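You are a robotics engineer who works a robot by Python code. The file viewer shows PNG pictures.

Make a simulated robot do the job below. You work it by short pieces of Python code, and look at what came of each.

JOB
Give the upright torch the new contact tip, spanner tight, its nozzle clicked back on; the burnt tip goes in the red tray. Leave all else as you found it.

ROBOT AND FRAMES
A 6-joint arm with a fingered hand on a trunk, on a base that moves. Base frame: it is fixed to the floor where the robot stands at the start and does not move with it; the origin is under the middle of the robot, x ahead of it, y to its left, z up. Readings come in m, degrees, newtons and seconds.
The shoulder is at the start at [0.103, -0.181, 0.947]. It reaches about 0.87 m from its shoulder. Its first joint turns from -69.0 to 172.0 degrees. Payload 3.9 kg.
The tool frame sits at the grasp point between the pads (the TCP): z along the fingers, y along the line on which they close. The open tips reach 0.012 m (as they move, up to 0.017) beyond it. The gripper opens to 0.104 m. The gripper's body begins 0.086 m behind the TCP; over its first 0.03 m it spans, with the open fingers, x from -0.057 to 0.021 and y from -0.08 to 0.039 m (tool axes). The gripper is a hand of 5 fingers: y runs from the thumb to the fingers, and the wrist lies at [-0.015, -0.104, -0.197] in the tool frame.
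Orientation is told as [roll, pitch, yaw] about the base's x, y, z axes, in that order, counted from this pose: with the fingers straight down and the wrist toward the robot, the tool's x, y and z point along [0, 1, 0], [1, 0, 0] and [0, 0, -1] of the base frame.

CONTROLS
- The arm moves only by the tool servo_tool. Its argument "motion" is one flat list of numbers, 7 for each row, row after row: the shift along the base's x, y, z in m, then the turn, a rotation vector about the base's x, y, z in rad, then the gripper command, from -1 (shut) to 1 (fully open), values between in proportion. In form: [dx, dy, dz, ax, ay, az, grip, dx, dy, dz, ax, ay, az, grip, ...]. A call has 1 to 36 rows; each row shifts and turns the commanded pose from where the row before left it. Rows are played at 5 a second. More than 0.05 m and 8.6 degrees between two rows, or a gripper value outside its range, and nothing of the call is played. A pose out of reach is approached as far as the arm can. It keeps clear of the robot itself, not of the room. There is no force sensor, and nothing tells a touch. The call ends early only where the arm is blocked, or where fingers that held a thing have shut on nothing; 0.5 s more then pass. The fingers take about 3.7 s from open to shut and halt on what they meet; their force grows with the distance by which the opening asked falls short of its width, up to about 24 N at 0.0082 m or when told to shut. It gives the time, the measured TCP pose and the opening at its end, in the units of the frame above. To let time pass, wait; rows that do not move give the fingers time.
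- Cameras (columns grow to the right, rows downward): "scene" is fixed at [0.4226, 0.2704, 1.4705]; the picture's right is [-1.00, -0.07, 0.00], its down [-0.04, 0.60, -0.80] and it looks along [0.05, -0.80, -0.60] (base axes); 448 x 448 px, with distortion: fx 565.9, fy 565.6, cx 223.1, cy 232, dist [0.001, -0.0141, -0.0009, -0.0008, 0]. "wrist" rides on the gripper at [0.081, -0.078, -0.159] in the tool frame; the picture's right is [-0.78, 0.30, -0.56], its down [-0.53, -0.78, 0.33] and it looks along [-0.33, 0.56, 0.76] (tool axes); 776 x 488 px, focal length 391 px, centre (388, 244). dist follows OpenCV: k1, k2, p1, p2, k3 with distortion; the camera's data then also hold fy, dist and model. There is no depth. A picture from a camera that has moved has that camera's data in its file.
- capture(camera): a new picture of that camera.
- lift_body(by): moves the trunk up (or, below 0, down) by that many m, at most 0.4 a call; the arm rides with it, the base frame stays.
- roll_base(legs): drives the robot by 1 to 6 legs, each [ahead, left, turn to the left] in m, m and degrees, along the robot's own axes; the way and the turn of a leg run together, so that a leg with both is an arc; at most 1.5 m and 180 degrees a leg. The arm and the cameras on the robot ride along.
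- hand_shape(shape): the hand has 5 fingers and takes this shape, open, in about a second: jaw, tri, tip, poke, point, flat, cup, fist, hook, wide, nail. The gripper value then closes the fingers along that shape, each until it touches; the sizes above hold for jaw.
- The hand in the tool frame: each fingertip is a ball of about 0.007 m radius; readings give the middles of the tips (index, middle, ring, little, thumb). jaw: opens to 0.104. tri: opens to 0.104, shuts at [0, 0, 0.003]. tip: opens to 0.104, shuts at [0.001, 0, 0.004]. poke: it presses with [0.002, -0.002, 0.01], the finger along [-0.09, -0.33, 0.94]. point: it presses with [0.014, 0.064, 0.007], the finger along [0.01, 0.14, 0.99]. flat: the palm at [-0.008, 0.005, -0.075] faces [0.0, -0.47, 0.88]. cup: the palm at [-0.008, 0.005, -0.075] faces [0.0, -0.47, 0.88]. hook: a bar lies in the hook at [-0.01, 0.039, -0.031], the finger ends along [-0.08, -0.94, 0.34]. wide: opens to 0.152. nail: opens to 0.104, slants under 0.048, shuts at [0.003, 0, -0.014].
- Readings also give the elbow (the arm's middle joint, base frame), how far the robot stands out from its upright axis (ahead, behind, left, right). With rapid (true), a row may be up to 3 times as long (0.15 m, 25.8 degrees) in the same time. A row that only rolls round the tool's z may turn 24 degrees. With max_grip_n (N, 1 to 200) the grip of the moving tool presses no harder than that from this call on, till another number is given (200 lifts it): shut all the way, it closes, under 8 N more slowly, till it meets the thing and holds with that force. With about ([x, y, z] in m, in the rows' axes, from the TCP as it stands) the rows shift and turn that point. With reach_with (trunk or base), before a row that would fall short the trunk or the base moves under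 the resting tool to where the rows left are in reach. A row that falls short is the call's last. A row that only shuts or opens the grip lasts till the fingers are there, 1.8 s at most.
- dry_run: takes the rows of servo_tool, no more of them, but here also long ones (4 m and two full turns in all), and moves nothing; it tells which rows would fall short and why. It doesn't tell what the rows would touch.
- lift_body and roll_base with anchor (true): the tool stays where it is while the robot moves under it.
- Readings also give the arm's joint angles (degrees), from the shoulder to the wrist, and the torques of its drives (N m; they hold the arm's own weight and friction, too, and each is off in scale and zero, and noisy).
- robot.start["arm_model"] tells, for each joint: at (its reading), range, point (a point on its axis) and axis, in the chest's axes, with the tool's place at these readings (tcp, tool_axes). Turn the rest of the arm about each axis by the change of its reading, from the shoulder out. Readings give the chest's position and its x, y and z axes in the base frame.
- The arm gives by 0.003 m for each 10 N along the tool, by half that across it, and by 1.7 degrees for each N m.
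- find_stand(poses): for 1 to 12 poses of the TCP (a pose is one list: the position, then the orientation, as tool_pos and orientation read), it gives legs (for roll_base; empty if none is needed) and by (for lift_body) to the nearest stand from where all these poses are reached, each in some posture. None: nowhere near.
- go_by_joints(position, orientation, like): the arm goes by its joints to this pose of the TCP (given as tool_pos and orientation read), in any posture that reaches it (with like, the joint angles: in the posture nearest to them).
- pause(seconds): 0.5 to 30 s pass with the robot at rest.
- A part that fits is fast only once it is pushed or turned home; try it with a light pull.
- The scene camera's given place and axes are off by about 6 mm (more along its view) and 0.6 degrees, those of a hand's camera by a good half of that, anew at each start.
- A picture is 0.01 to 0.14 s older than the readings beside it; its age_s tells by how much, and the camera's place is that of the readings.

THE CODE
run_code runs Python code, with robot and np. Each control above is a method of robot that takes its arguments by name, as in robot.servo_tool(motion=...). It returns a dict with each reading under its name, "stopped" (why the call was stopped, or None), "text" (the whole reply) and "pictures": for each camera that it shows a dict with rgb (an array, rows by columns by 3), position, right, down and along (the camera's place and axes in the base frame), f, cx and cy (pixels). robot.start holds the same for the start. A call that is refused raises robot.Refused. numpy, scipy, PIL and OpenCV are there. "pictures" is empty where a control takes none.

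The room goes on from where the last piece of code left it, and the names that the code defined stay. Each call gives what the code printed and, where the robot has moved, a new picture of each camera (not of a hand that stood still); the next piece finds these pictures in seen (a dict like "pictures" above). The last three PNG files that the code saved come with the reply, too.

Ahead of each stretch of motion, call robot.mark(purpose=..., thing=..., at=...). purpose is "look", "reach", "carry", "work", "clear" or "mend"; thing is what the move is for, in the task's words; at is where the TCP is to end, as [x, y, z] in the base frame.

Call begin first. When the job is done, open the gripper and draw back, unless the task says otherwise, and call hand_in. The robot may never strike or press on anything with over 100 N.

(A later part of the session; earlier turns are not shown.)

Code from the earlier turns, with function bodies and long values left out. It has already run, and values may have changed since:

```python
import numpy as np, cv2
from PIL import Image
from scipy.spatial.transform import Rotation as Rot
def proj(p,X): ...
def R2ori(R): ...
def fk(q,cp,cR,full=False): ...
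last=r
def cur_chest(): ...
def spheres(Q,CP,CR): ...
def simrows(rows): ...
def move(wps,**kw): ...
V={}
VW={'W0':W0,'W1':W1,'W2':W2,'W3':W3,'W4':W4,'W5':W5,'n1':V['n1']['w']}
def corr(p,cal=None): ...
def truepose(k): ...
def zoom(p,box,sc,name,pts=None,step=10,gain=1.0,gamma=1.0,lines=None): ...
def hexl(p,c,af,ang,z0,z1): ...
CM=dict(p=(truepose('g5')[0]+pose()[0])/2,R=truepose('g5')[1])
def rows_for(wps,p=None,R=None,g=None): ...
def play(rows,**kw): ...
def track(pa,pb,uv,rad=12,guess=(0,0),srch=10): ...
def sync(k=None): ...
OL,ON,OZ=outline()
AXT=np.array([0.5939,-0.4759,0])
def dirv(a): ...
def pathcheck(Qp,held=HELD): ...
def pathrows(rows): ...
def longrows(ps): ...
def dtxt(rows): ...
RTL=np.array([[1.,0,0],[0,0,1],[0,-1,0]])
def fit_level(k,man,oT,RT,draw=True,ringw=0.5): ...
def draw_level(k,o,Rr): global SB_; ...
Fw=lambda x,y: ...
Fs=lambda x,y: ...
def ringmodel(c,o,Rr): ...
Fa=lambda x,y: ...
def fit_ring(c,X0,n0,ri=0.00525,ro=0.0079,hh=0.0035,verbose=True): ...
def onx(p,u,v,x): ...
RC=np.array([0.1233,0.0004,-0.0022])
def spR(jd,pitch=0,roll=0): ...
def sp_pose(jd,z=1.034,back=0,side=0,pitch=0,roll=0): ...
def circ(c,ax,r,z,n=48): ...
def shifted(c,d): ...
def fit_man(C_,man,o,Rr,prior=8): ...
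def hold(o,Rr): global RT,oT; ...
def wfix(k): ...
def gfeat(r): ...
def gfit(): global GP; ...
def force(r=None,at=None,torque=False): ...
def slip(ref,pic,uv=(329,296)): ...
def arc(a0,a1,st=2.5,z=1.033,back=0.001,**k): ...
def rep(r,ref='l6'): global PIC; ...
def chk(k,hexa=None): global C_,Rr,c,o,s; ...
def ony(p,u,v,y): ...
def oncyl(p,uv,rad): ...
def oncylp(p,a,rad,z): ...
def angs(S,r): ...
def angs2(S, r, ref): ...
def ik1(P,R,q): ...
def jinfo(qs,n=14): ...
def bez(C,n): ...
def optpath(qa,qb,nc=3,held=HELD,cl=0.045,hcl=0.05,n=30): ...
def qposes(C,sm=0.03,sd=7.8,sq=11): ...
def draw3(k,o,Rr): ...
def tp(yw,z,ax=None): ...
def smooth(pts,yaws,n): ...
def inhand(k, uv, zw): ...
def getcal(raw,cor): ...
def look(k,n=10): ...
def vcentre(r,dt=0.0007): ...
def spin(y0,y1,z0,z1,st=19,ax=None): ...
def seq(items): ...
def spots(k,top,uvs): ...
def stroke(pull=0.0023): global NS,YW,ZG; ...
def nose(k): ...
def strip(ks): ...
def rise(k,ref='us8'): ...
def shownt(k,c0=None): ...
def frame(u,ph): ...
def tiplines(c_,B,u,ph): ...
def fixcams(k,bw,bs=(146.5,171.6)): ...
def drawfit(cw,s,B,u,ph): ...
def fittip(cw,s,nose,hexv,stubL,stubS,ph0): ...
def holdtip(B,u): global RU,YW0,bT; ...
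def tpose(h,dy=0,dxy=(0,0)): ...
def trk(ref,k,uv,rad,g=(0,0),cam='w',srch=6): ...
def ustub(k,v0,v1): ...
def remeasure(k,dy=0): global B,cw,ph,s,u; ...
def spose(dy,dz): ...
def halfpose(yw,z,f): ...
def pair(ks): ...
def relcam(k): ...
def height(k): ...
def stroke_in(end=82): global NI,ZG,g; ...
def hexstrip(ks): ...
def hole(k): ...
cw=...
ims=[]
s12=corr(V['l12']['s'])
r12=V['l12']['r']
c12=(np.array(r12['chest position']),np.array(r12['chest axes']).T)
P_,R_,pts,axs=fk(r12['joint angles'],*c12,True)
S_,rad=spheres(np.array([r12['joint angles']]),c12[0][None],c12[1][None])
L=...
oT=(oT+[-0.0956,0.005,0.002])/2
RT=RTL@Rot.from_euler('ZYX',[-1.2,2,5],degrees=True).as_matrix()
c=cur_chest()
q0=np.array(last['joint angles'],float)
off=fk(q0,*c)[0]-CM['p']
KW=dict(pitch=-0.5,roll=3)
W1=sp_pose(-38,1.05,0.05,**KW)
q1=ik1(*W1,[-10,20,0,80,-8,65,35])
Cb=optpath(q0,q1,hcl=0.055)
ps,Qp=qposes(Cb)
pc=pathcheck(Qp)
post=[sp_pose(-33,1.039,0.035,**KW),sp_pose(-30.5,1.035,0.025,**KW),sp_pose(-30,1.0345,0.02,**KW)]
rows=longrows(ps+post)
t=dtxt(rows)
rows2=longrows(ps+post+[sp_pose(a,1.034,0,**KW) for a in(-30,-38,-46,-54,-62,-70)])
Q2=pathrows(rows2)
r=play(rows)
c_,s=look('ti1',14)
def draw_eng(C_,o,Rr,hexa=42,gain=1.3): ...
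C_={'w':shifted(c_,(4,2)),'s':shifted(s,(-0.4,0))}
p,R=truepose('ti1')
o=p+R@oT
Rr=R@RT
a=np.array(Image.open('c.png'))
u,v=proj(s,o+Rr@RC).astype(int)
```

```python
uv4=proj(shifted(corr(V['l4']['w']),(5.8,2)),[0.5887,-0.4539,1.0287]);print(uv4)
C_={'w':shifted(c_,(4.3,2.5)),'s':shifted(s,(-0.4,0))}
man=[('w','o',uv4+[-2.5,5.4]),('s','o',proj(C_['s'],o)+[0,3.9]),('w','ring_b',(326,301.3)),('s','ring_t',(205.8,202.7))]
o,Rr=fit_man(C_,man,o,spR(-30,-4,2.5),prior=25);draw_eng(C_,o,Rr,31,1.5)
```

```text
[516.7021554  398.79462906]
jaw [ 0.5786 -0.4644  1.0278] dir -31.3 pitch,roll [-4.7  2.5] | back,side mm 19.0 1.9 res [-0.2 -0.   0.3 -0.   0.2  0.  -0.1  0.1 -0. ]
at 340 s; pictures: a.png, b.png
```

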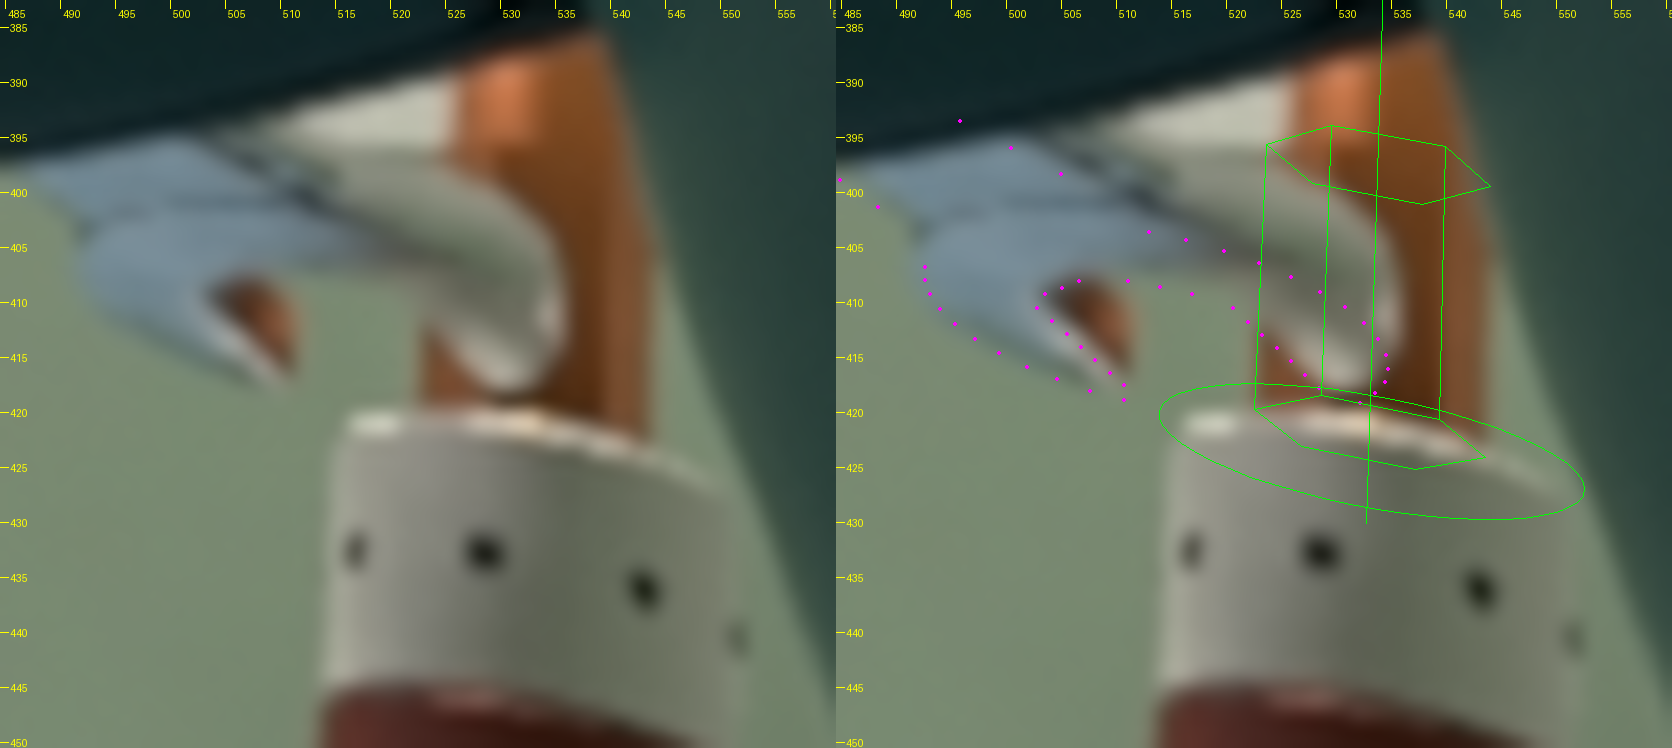

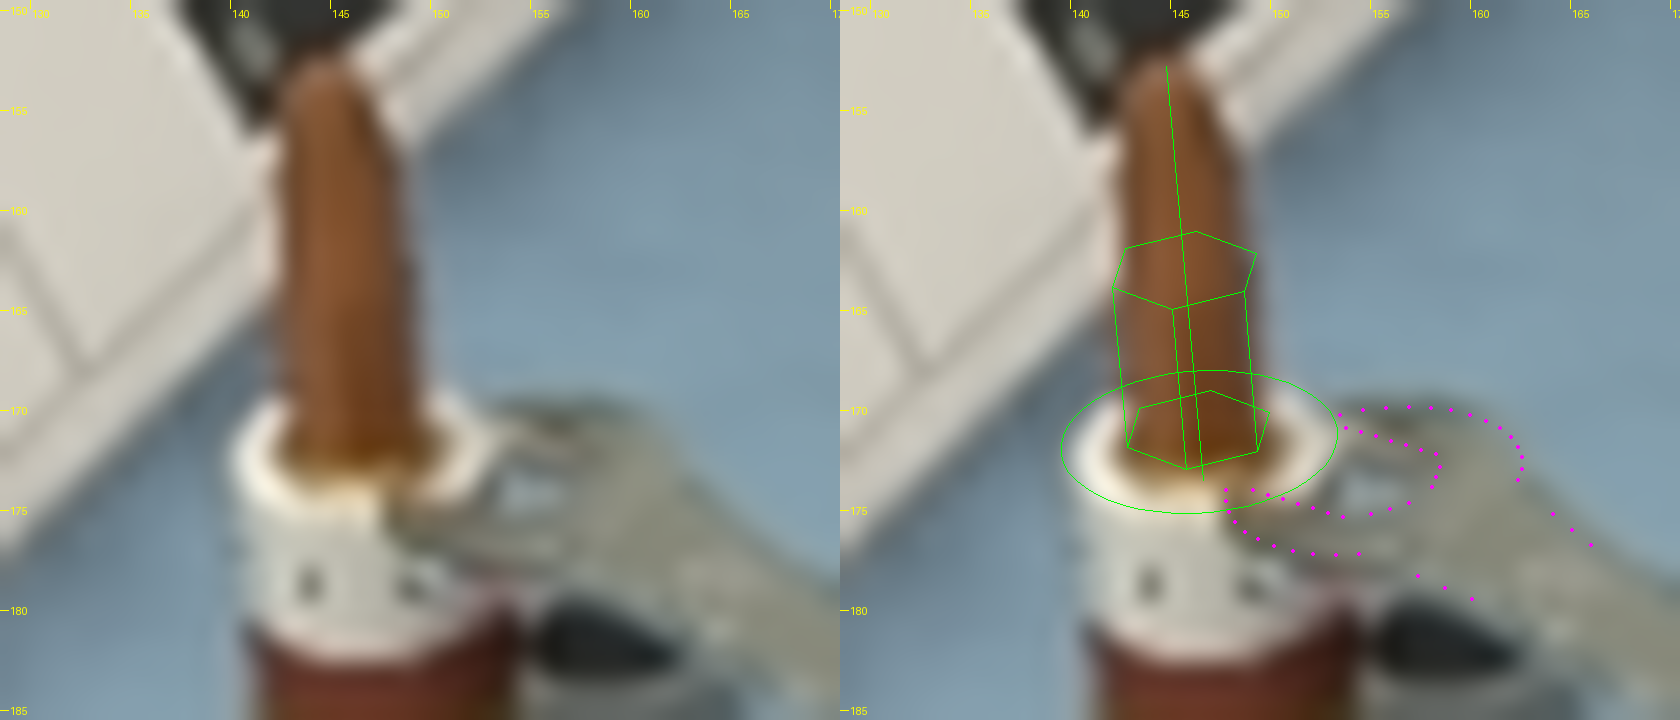

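```python
o=o-0.0002*dirv(60);hold(o,Rr);KW=dict(pitch=-2,roll=1)
w=[(*sp_pose(-30,1.0325,0.016,0,**KW),None,0.005,2),(*sp_pose(-30,1.0325,0.009,0,**KW),None,0.003,2)];print(simrows(rows_for(w)))
r=move(w);print(force(r))
def chk2(k,hexa=31,ref='ti1',sh=(4.3,2.5)):
    global C_,o,Rr,c_,s
    c_,s=look(k,10);v=(AXT-c_['position'])*[1,1,0];v/=np.linalg.norm(v);X=AXT+[0,0,1.012]-0.0105*v;g=proj(c_,X)-proj(corr(VW[ref]),X)
    t,q=track(VW[ref],VW[k],(530,442),14,tuple(np.round(g)),10);d=np.array(sh)+t-g;print('shift',d.round(1),q,'ring',track(VW[ref],VW[k],(327,296),18))
    C_={'w':shifted(c_,d),'s':shifted(s,(-0.4,0))};o=CM['p']+CM['R']@oT;Rr=CM['R']@RT;draw_eng(C_,o,Rr,hexa,1.5)
chk2('ti2')
```

```text
{'n': 5, 'bad': [], 'q': [4.0, 24.0, 0.0, 54.0, -14.0, 90.0, 50.0], 'torch': 0.06, 'card': 0.283, 'block': 0.123, 'newtip': 0.079, 'noz': 0.14, 'wall': 0.25, 'table': 0.006}
stopped: None | time: 341.7 | tool_pos: [0.5136, -0.4093, 1.0331] | orientation: [-173.4, -86.4, -139.2] | width: 0.0 | joint angles: [3.0, 24.3, 0.0, 55.1, -14.1, 89.6, 50.0] | joint torques: [8.32, 9.07, -0.17, 5.55, 0.16, 0.5, -0.01]
  dev mm [1.1 0.2 0.2] deg [-0.  -0.2 -0.1] tips [[0.0089, 0.0043, 0.0033], [-0.0103, 0.0039, 0.0051], [-0.0002, -0.0082, 0.002]]
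[-0.7  0.5 -0.9]
shift [3.6 1.2] 0.97 ring (array([0. , 0.5]), 0.93)
at 342 s; pictures: scene, wrist, a.png, b.png
```

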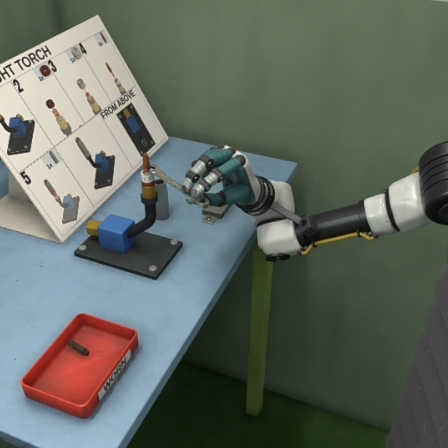

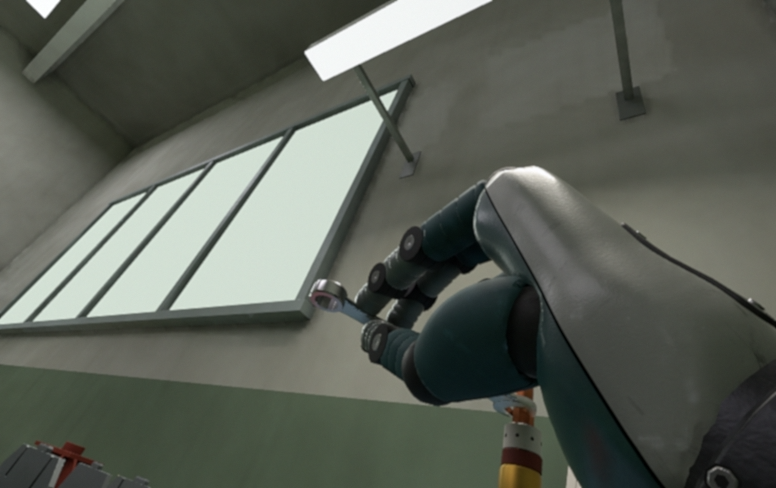

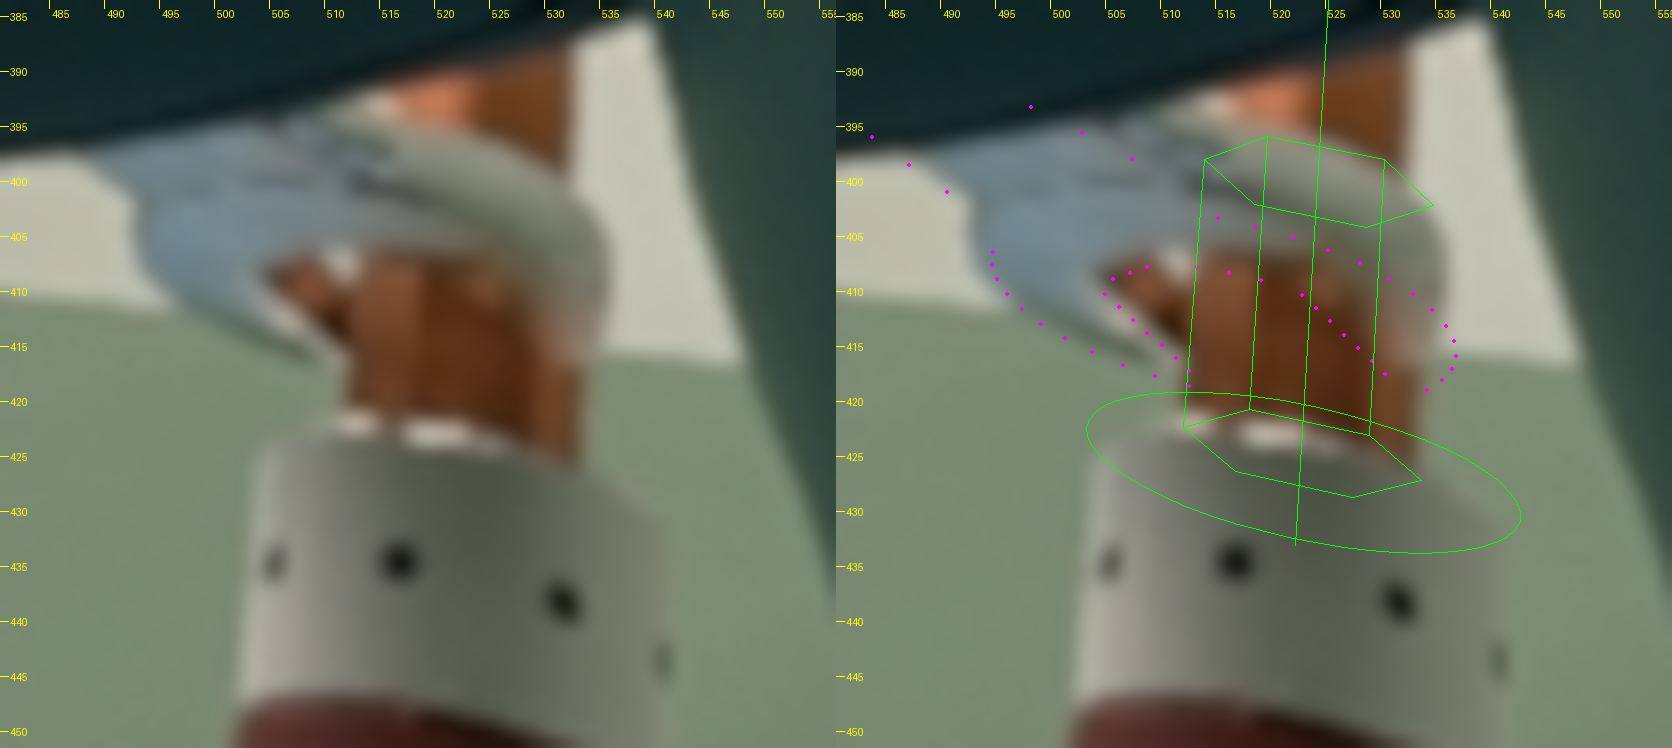

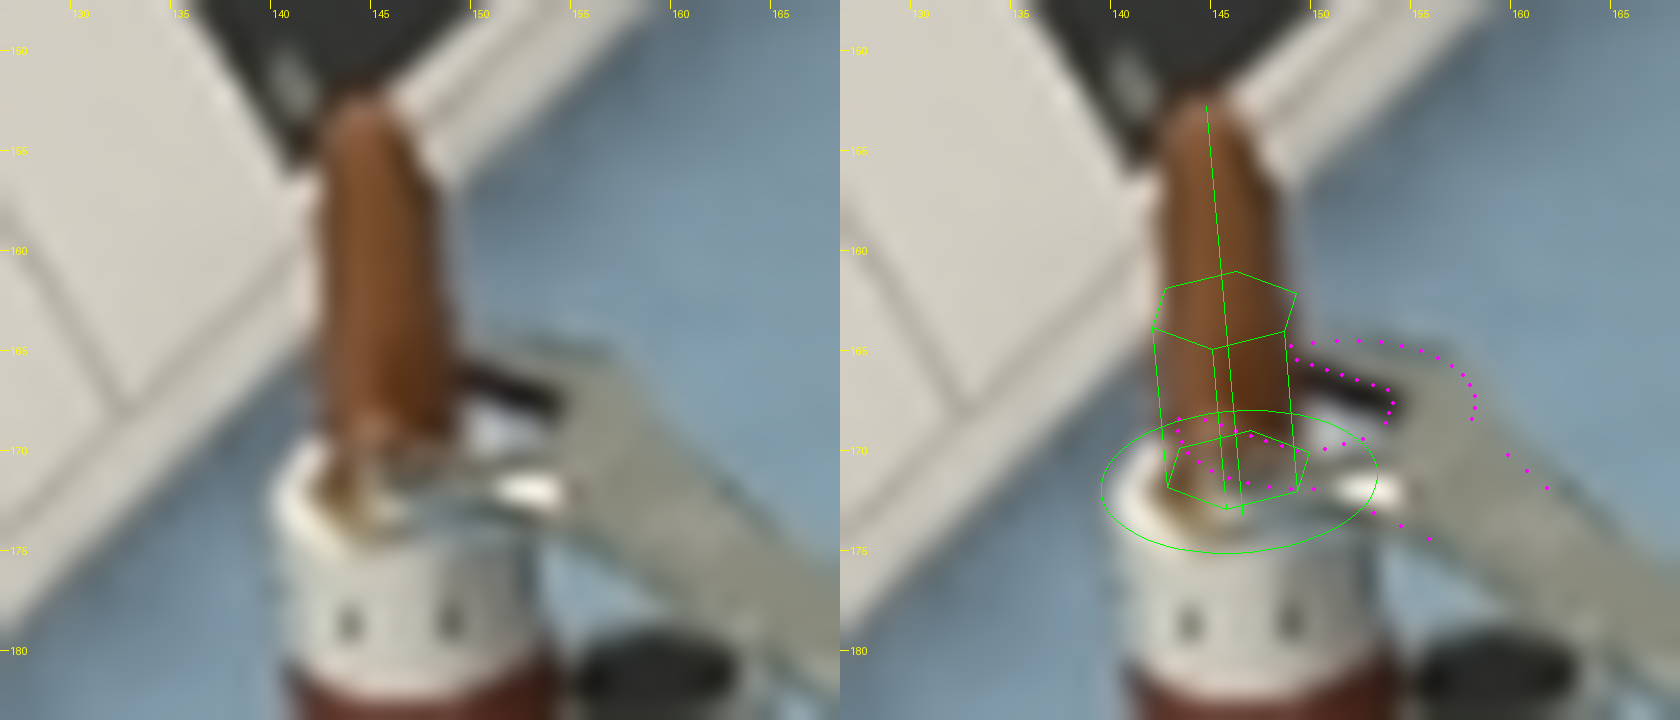

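```python
r=move([(*sp_pose(-31,1.032,0.0007,-0.0003,**KW),None,0.003,2)]);JD=-31;rep(r,'ti2');chk2('ti3')
```

```text
stopped: None | time: 342.6 | tool_pos: [0.5215, -0.4111, 1.0313] | orientation: [-174.7, -86.3, -138.4] | width: 0.0 | joint angles: [4.5, 24.1, 0.0, 53.2, -14.2, 89.7, 49.7] | joint torques: [8.7, 8.45, -0.1, 5.43, 0.1, 0.52, -0.03]
  dev mm [ 0.8  1.5 -1.1] deg [ 0.1 -0.2  0.4] tips [[0.0089, 0.0043, 0.0033], [-0.0095, 0.0047, 0.0045], [-0.0002, -0.0082, 0.002]]
   F radial 0.5 tang 0.6 up -0.8 | torque on hand about tip 0.06 / -0.22 Nm | slip x,z mm (array([-0. ,  0.4]), 0.95) [-1.84  0.65  0.21 -0.    0.23 -0.29]
shift [2.5 1.3] 0.97 ring (array([-0.3,  0.6]), 0.93)
at 343 s; pictures: scene, wrist, a.png, b.png
```

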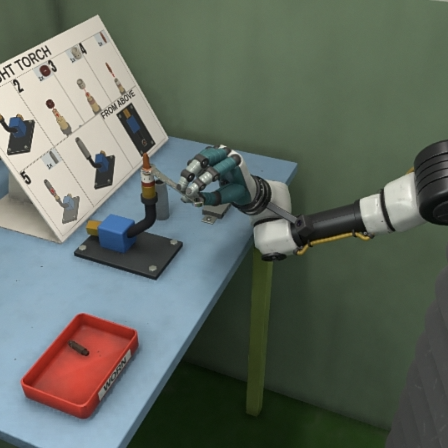

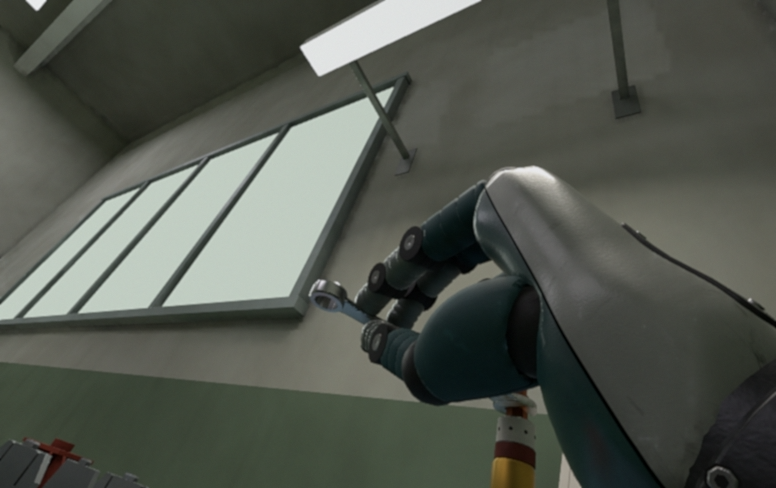

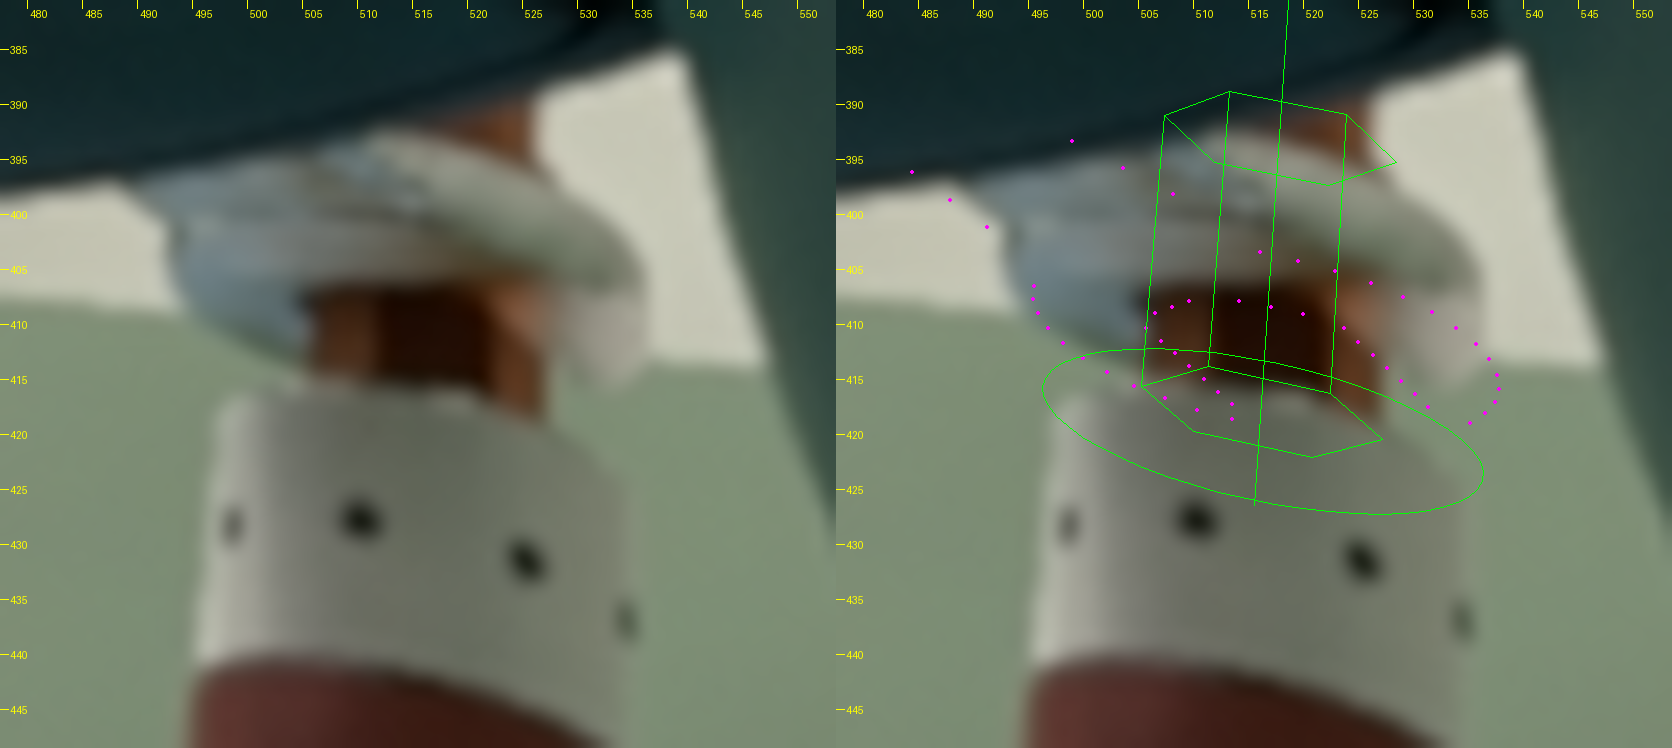

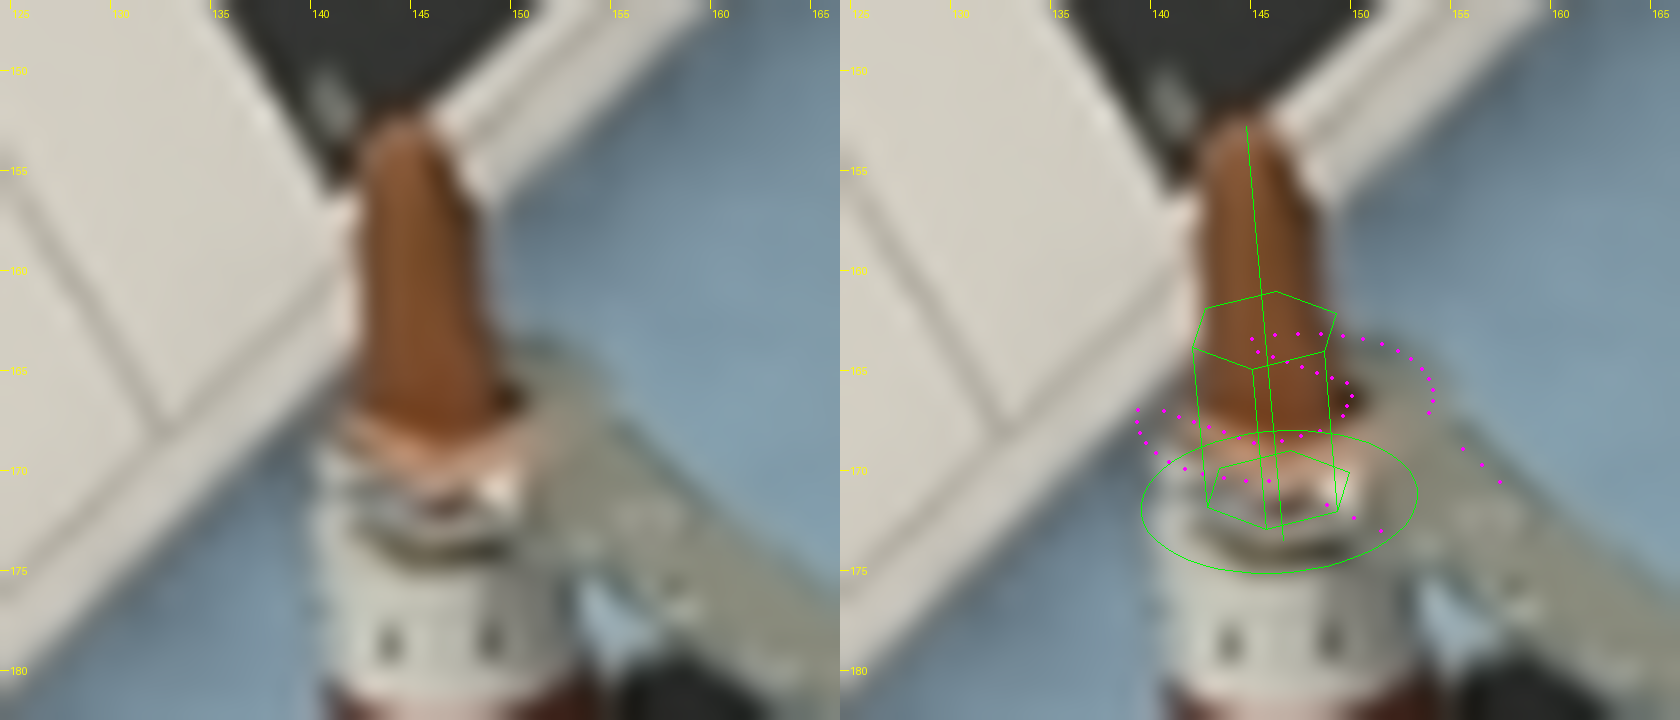

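```python
def arc(a0,a1,st=3,z=1.0325,back=-0.0004):
    n=int(np.ceil(abs(a1-a0)/st-1e-6));return [(*sp_pose(a,z,back,-0.0003,**KW),None,0.02,8) for a in np.linspace(a0,a1,n+1)[1:]]
def tcpang(r):P=np.array(r['tool_pos'])-AXT;return np.degrees(np.arctan2(P[1],P[0]))
A0=tcpang(last)
robot.mark(purpose='work',thing='new contact tip, with the spanner',at=sp_pose(-62,1.0325,0,**KW)[0].round(3).tolist())
TQ=[]
for tgt in(-42,-50):
    r=move(arc(JD,tgt,3),max_grip_n=18);JD=tgt;ft,sl=rep(r,'ti3');TQ.append((JD,round(tcpang(r)-A0,1),ft));print(TQ[-1])
    if ft>8:break
chk2('ti4',JD+5)
```

```text
stopped: None | time: 343.7 | tool_pos: [0.5319, -0.4007, 1.0325] | orientation: [-175.1, -86.2, -149.3] | width: 0.0 | joint angles: [-1.0, 21.2, 0.0, 64.2, -9.3, 77.4, 39.7] | joint torques: [7.53, 6.55, -0.09, 6.73, -0.56, 0.45, -0.08]
  dev mm [-3.  -0.2 -0.4] deg [ 0.1 -0.3  0.1] tips [[0.0071, 0.0039, 0.004], [-0.008, 0.0042, 0.0036], [-0.0002, -0.0082, 0.002]]
   F radial -0.6 tang 3.0 up -0.2 | torque on hand about tip 0.29 / 0.49 Nm | slip x,z mm (array([-0.2, -1.9]), 0.87) [-1.05 -2.81 -1.21  0.06 -0.23  0.25]
(-42, np.float64(-8.7), np.float64(2.9924703256737146))
stopped: None | time: 344.8 | tool_pos: [0.5419, -0.3932, 1.0326] | orientation: [179.8, -86.5, -152.1] | width: 0.0 | joint angles: [-3.5, 18.4, 0.0, 70.2, -6.0, 69.6, 32.0] | joint torques: [8.85, 5.38, -0.25, 6.34, -0.75, 0.14, -0.14]
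  dev mm [-4.1 -0.1 -0.3] deg [0.3 0.1 0.2] tips [[0.0071, 0.0039, 0.004], [-0.008, 0.0042, 0.0036], [-0.0002, -0.0082, 0.002]]
   F radial 0.7 tang 6.2 up -0.1 | torque on hand about tip 0.59 / 0.50 Nm | slip x,z mm (array([-0.1, -2.4]), 0.8) [-7.25 -2.28  1.77 -0.12  0.55 -0.21]
(-50, np.float64(-16.0), np.float64(6.185838364008006))
shift [-3.1  0.1] 0.9 ring (array([ 2.6, -0.5]), 0.84)
at 345 s; pictures: scene, wrist, a.png, b.png
```

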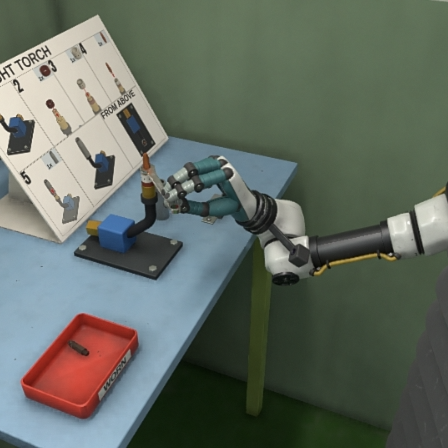

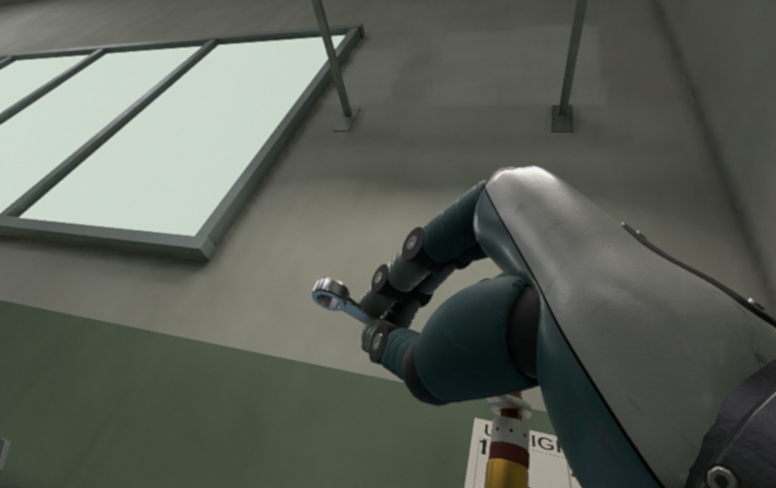

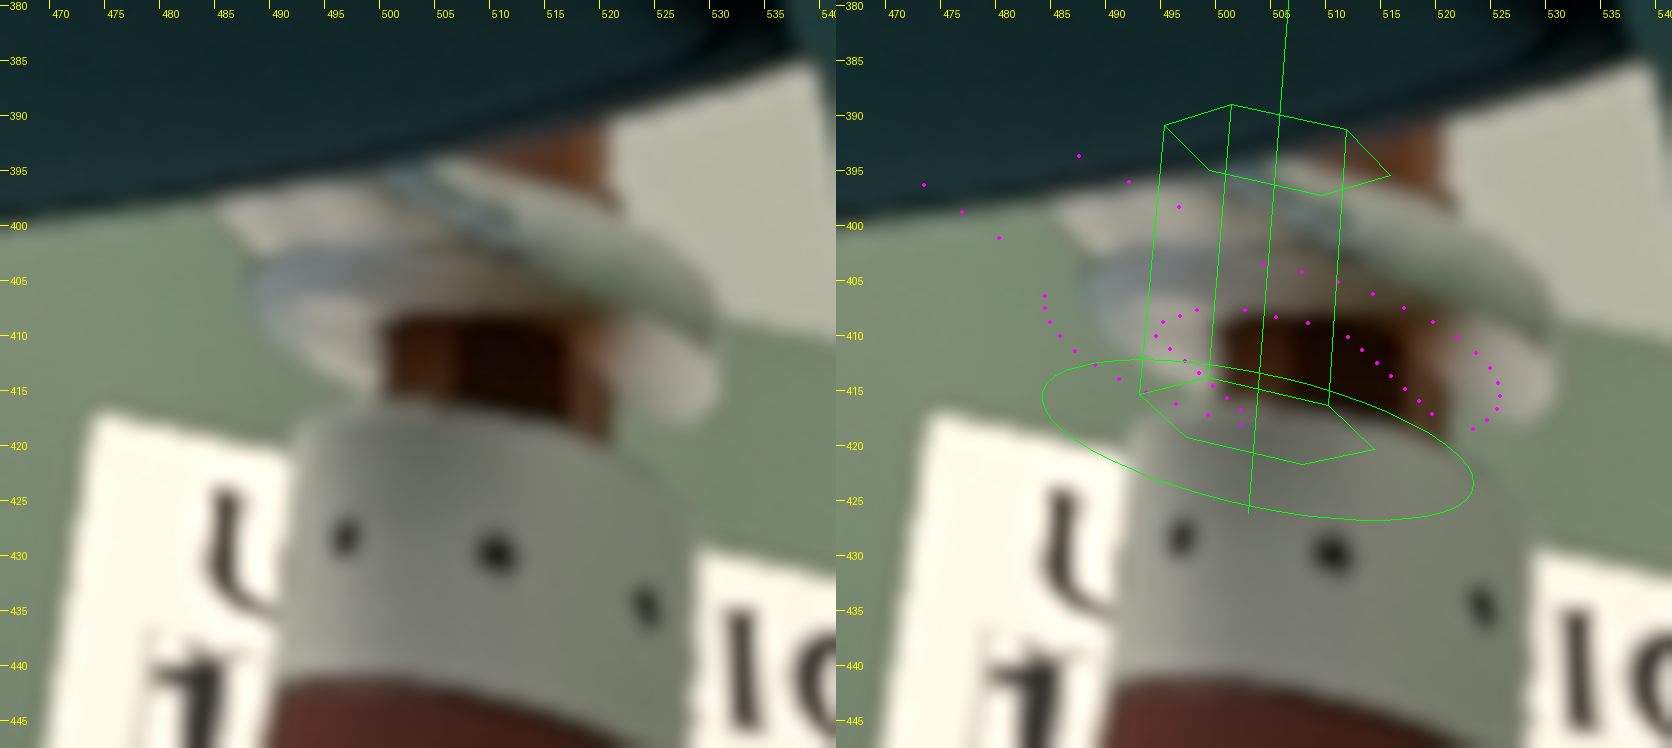

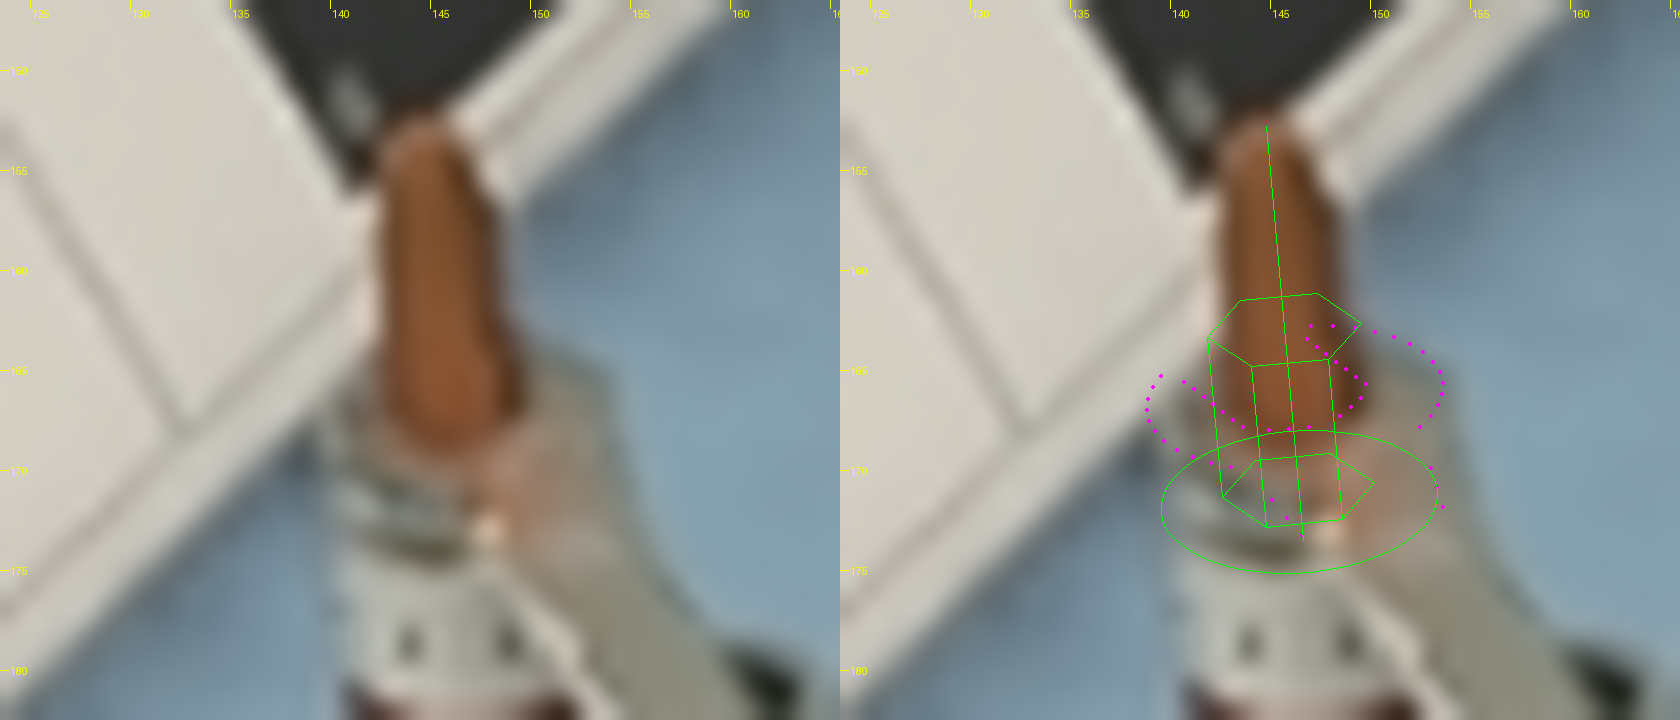

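```python
import inspect
tgt=-59
r=move(arc(JD,tgt,3),max_grip_n=18);JD=tgt;ft,sl=rep(r,'ti3');TQ.append((JD,round(tcpang(r)-A0,1),ft));print(TQ,r['stopped'])
```

```text
stopped: None | time: 345.9 | tool_pos: [0.556, -0.3892, 1.0334] | orientation: [-177.6, -86.4, -163.6] | width: 0.0 | joint angles: [-4.5, 14.7, 0.0, 74.4, -2.6, 63.2, 22.2] | joint torques: [9.9, 4.12, -0.08, 6.62, -1.03, -0.12, -0.13]
  dev mm [-3.5 -2.6  0.5] deg [ 0.2 -0.1  0.3] tips [[0.0074, 0.0043, 0.0042], [-0.0064, 0.0041, 0.0033], [-0.0002, -0.0082, 0.002]]
   F radial 0.5 tang 9.3 up -0.2 | torque on hand about tip 0.89 / 0.88 Nm | slip x,z mm (array([ 0.5, -3. ]), 0.74) [-10.8   -2.92   2.06  -0.13   0.67  -0.19]
[(-42, np.float64(-8.7), np.float64(2.9924703256737146)), (-50, np.float64(-16.0), np.float64(6.185838364008006)), (-59, np.float64(-24.6), np.float64(9.347775038148612))] None
at 346 s; pictures: scene, wrist
```

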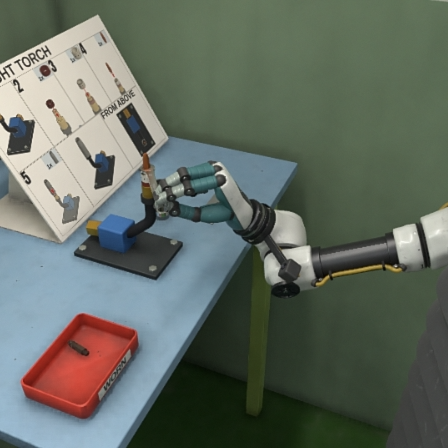

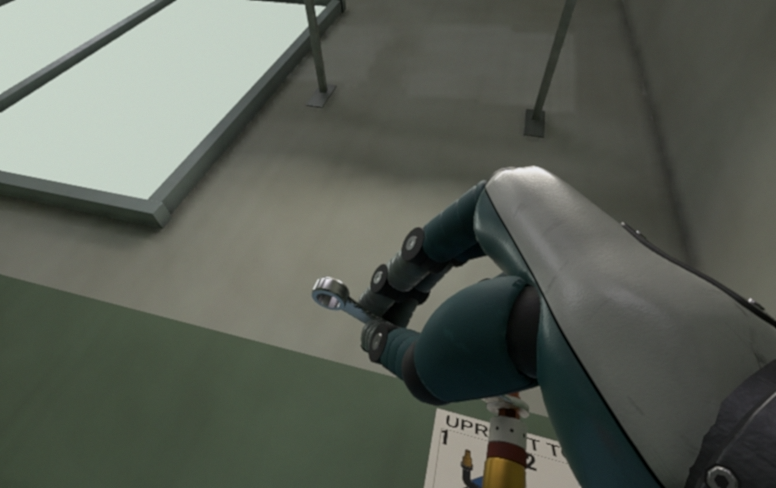

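```python
tgt=-65
r=move(arc(JD,tgt,3),max_grip_n=20);JD=tgt;ft,sl=rep(r,'ti3');TQ.append((JD,round(tcpang(r)-A0,1),ft));print(TQ,r['stopped'])
```

```text
stopped: None | time: 346.8 | tool_pos: [0.5658, -0.3841, 1.0328] | orientation: [-177.4, -86.3, -170.1] | width: 0.0 | joint angles: [-4.4, 11.7, 0.0, 76.6, 0.0, 59.5, 15.0] | joint torques: [10.52, 3.35, -0.14, 6.84, -1.09, -0.15, -0.12]
  dev mm [-3.3 -0.6 -0.1] deg [ 0.2 -0.2 -0. ] tips [[0.0114, 0.0049, 0.0053], [-0.0111, 0.0042, 0.0034], [0.0003, -0.008, 0.0022]]
   F radial 0.3 tang 10.3 up -0.4 | torque on hand about tip 0.98 / 1.05 Nm | slip x,z mm (array([ 0.7, -4. ]), 0.68) [-11.95  -2.64   1.81  -0.11   0.7   -0.12]
[(-42, np.float64(-8.7), np.float64(2.9924703256737146)), (-50, np.float64(-16.0), np.float64(6.185838364008006)), (-59, np.float64(-24.6), np.float64(9.347775038148612)), (-65, np.float64(-31.2), np.float64(10.280222228773226))] None
at 347 s; pictures: scene, wrist
```

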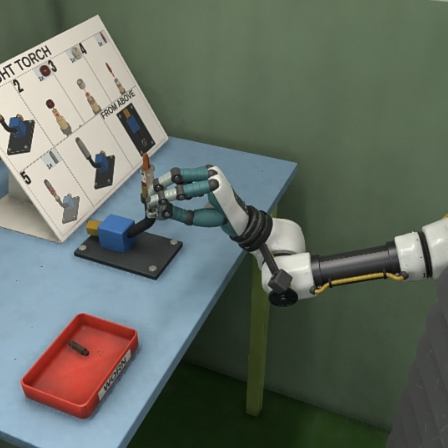

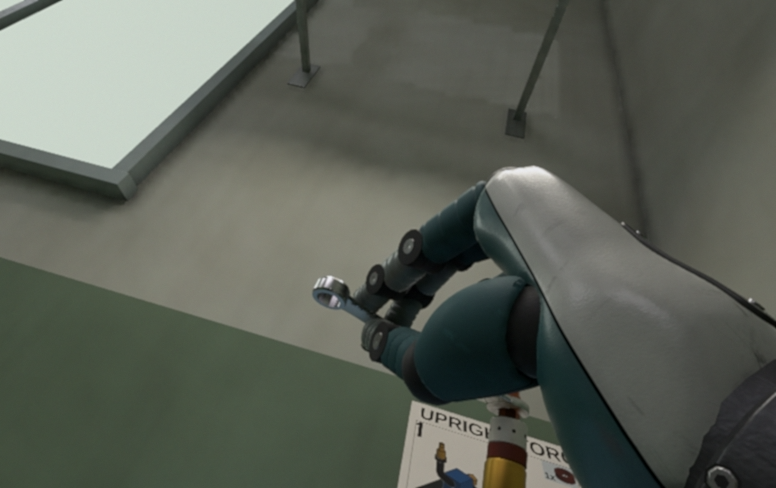

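```python
c_,s=look('ti5',10)
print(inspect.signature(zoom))
zoom(VW['ti5'],(470,370,560,450),9,'a.png')
zoom(V['ti5'],(120,140,190,230),9,'b.png')
for i in range(4):
    r=robot.capture(camera='scene');F=force(r) if 'joint torques' in r else None;print(F)
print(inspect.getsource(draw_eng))
```

```text
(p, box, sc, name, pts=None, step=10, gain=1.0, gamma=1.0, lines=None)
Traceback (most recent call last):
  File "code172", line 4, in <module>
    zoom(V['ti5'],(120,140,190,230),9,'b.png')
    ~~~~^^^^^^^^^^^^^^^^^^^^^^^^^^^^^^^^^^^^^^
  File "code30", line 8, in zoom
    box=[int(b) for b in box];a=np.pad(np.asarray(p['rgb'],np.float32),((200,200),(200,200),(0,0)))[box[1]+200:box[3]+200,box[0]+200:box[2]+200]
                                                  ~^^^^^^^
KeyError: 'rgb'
at 347 s; pictures: a.png
```

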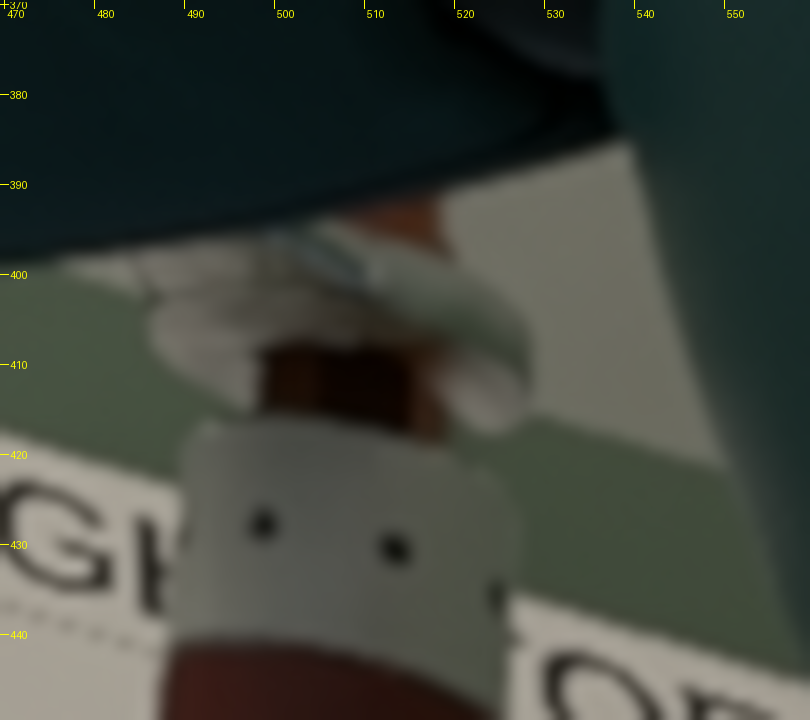

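```python
tgt=-70
r=move(arc(JD,tgt,2.5));JD=tgt;ft,sl=rep(r,'ti3');TQ.append((JD,round(tcpang(r)-A0,1),ft));print(TQ,r['stopped'])
zoom(PIC,(470,370,560,450),9,'a.png')
```

```text
stopped: None | time: 347.7 | tool_pos: [0.57, -0.3833, 1.0334] | orientation: [-175.7, -86.5, -176.7] | width: 0.0 | joint angles: [-4.3, 9.4, 0.0, 78.1, 2.4, 56.8, 8.8] | joint torques: [13.06, 2.48, -0.23, 7.01, -1.3, -1.11, -0.19]
  dev mm [-7.2 -1.6  0.5] deg [ 0.  -0.   0.1] tips [[0.0096, 0.0058, 0.0045], [-0.0098, 0.0056, 0.0029], [0.0003, -0.008, 0.0022]]
   F radial 0.3 tang 18.3 up -0.3 | torque on hand about tip 1.75 / 1.99 Nm | slip x,z mm (array([  1.4, -11.8]), 0.62) [-19.66  -3.65   1.46  -0.16   0.57   0.08]
[(-42, np.float64(-8.7), np.float64(2.9924703256737146)), (-50, np.float64(-16.0), np.float64(6.185838364008006)), (-59, np.float64(-24.6), np.float64(9.347775038148612)), (-65, np.float64(-31.2), np.float64(10.280222228773226)), (-70, np.float64(-33.7), np.float64(18.328383499769423))] None
at 348 s; pictures: scene, wrist, a.png
```

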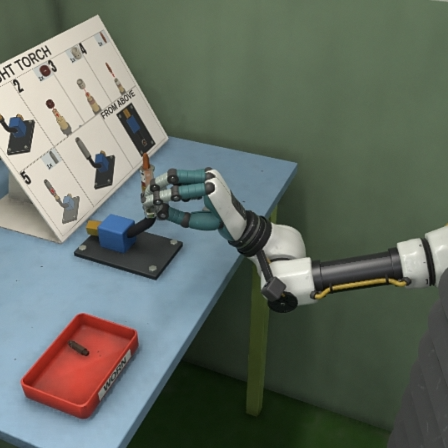

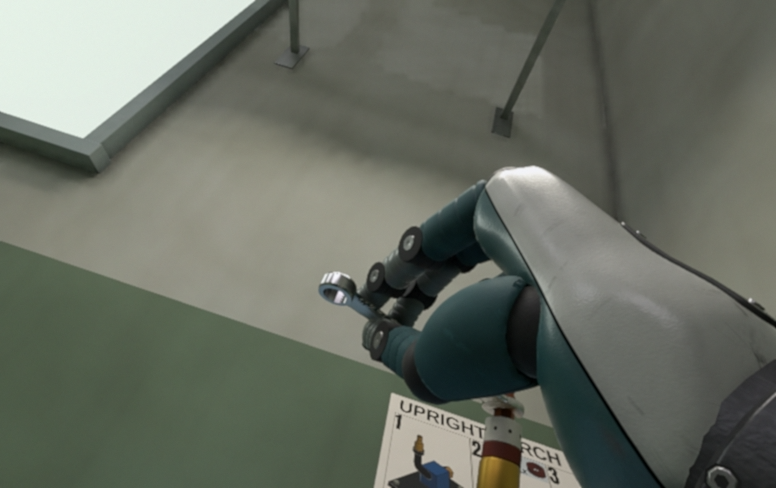

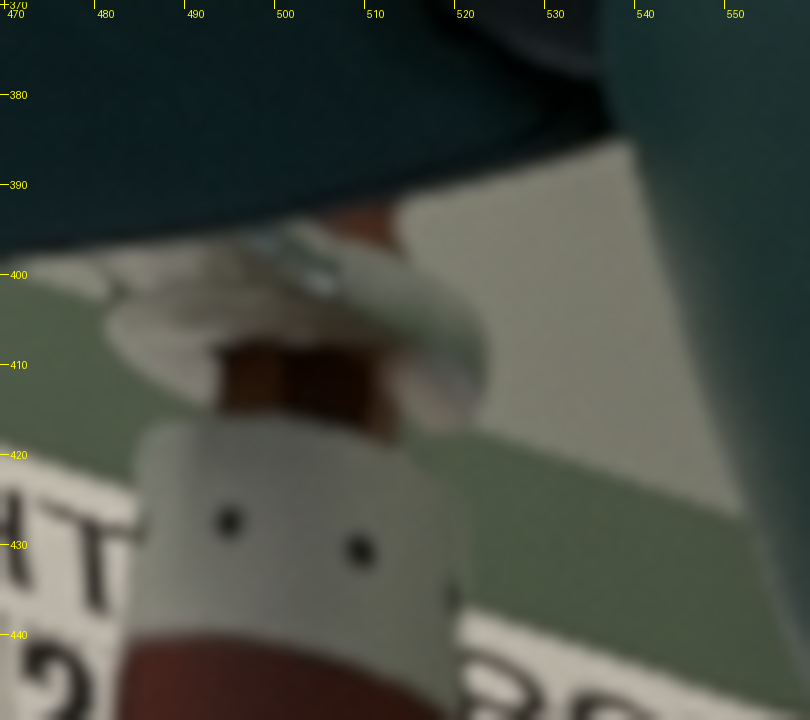

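```python
c_,s=look('ti6',10)
print(oT,RT)
zoom(VW['ti6'],(300,230,440,370),6,'a.png',gain=1.5,gamma=0.7)
zoom(VW['ti3'],(300,230,440,370),6,'b.png',gain=1.5,gamma=0.7)
zoom(s,(120,140,200,230),9,'c.png')
```

```text
[-0.09606642 -0.00111783  0.00396322] [[ 0.99825846  0.04308346 -0.04029706]
 [ 0.03686105  0.07777189  0.99628951]
 [ 0.04605758 -0.99603983  0.07604835]]
at 348 s; pictures: a.png, b.png, c.png
```

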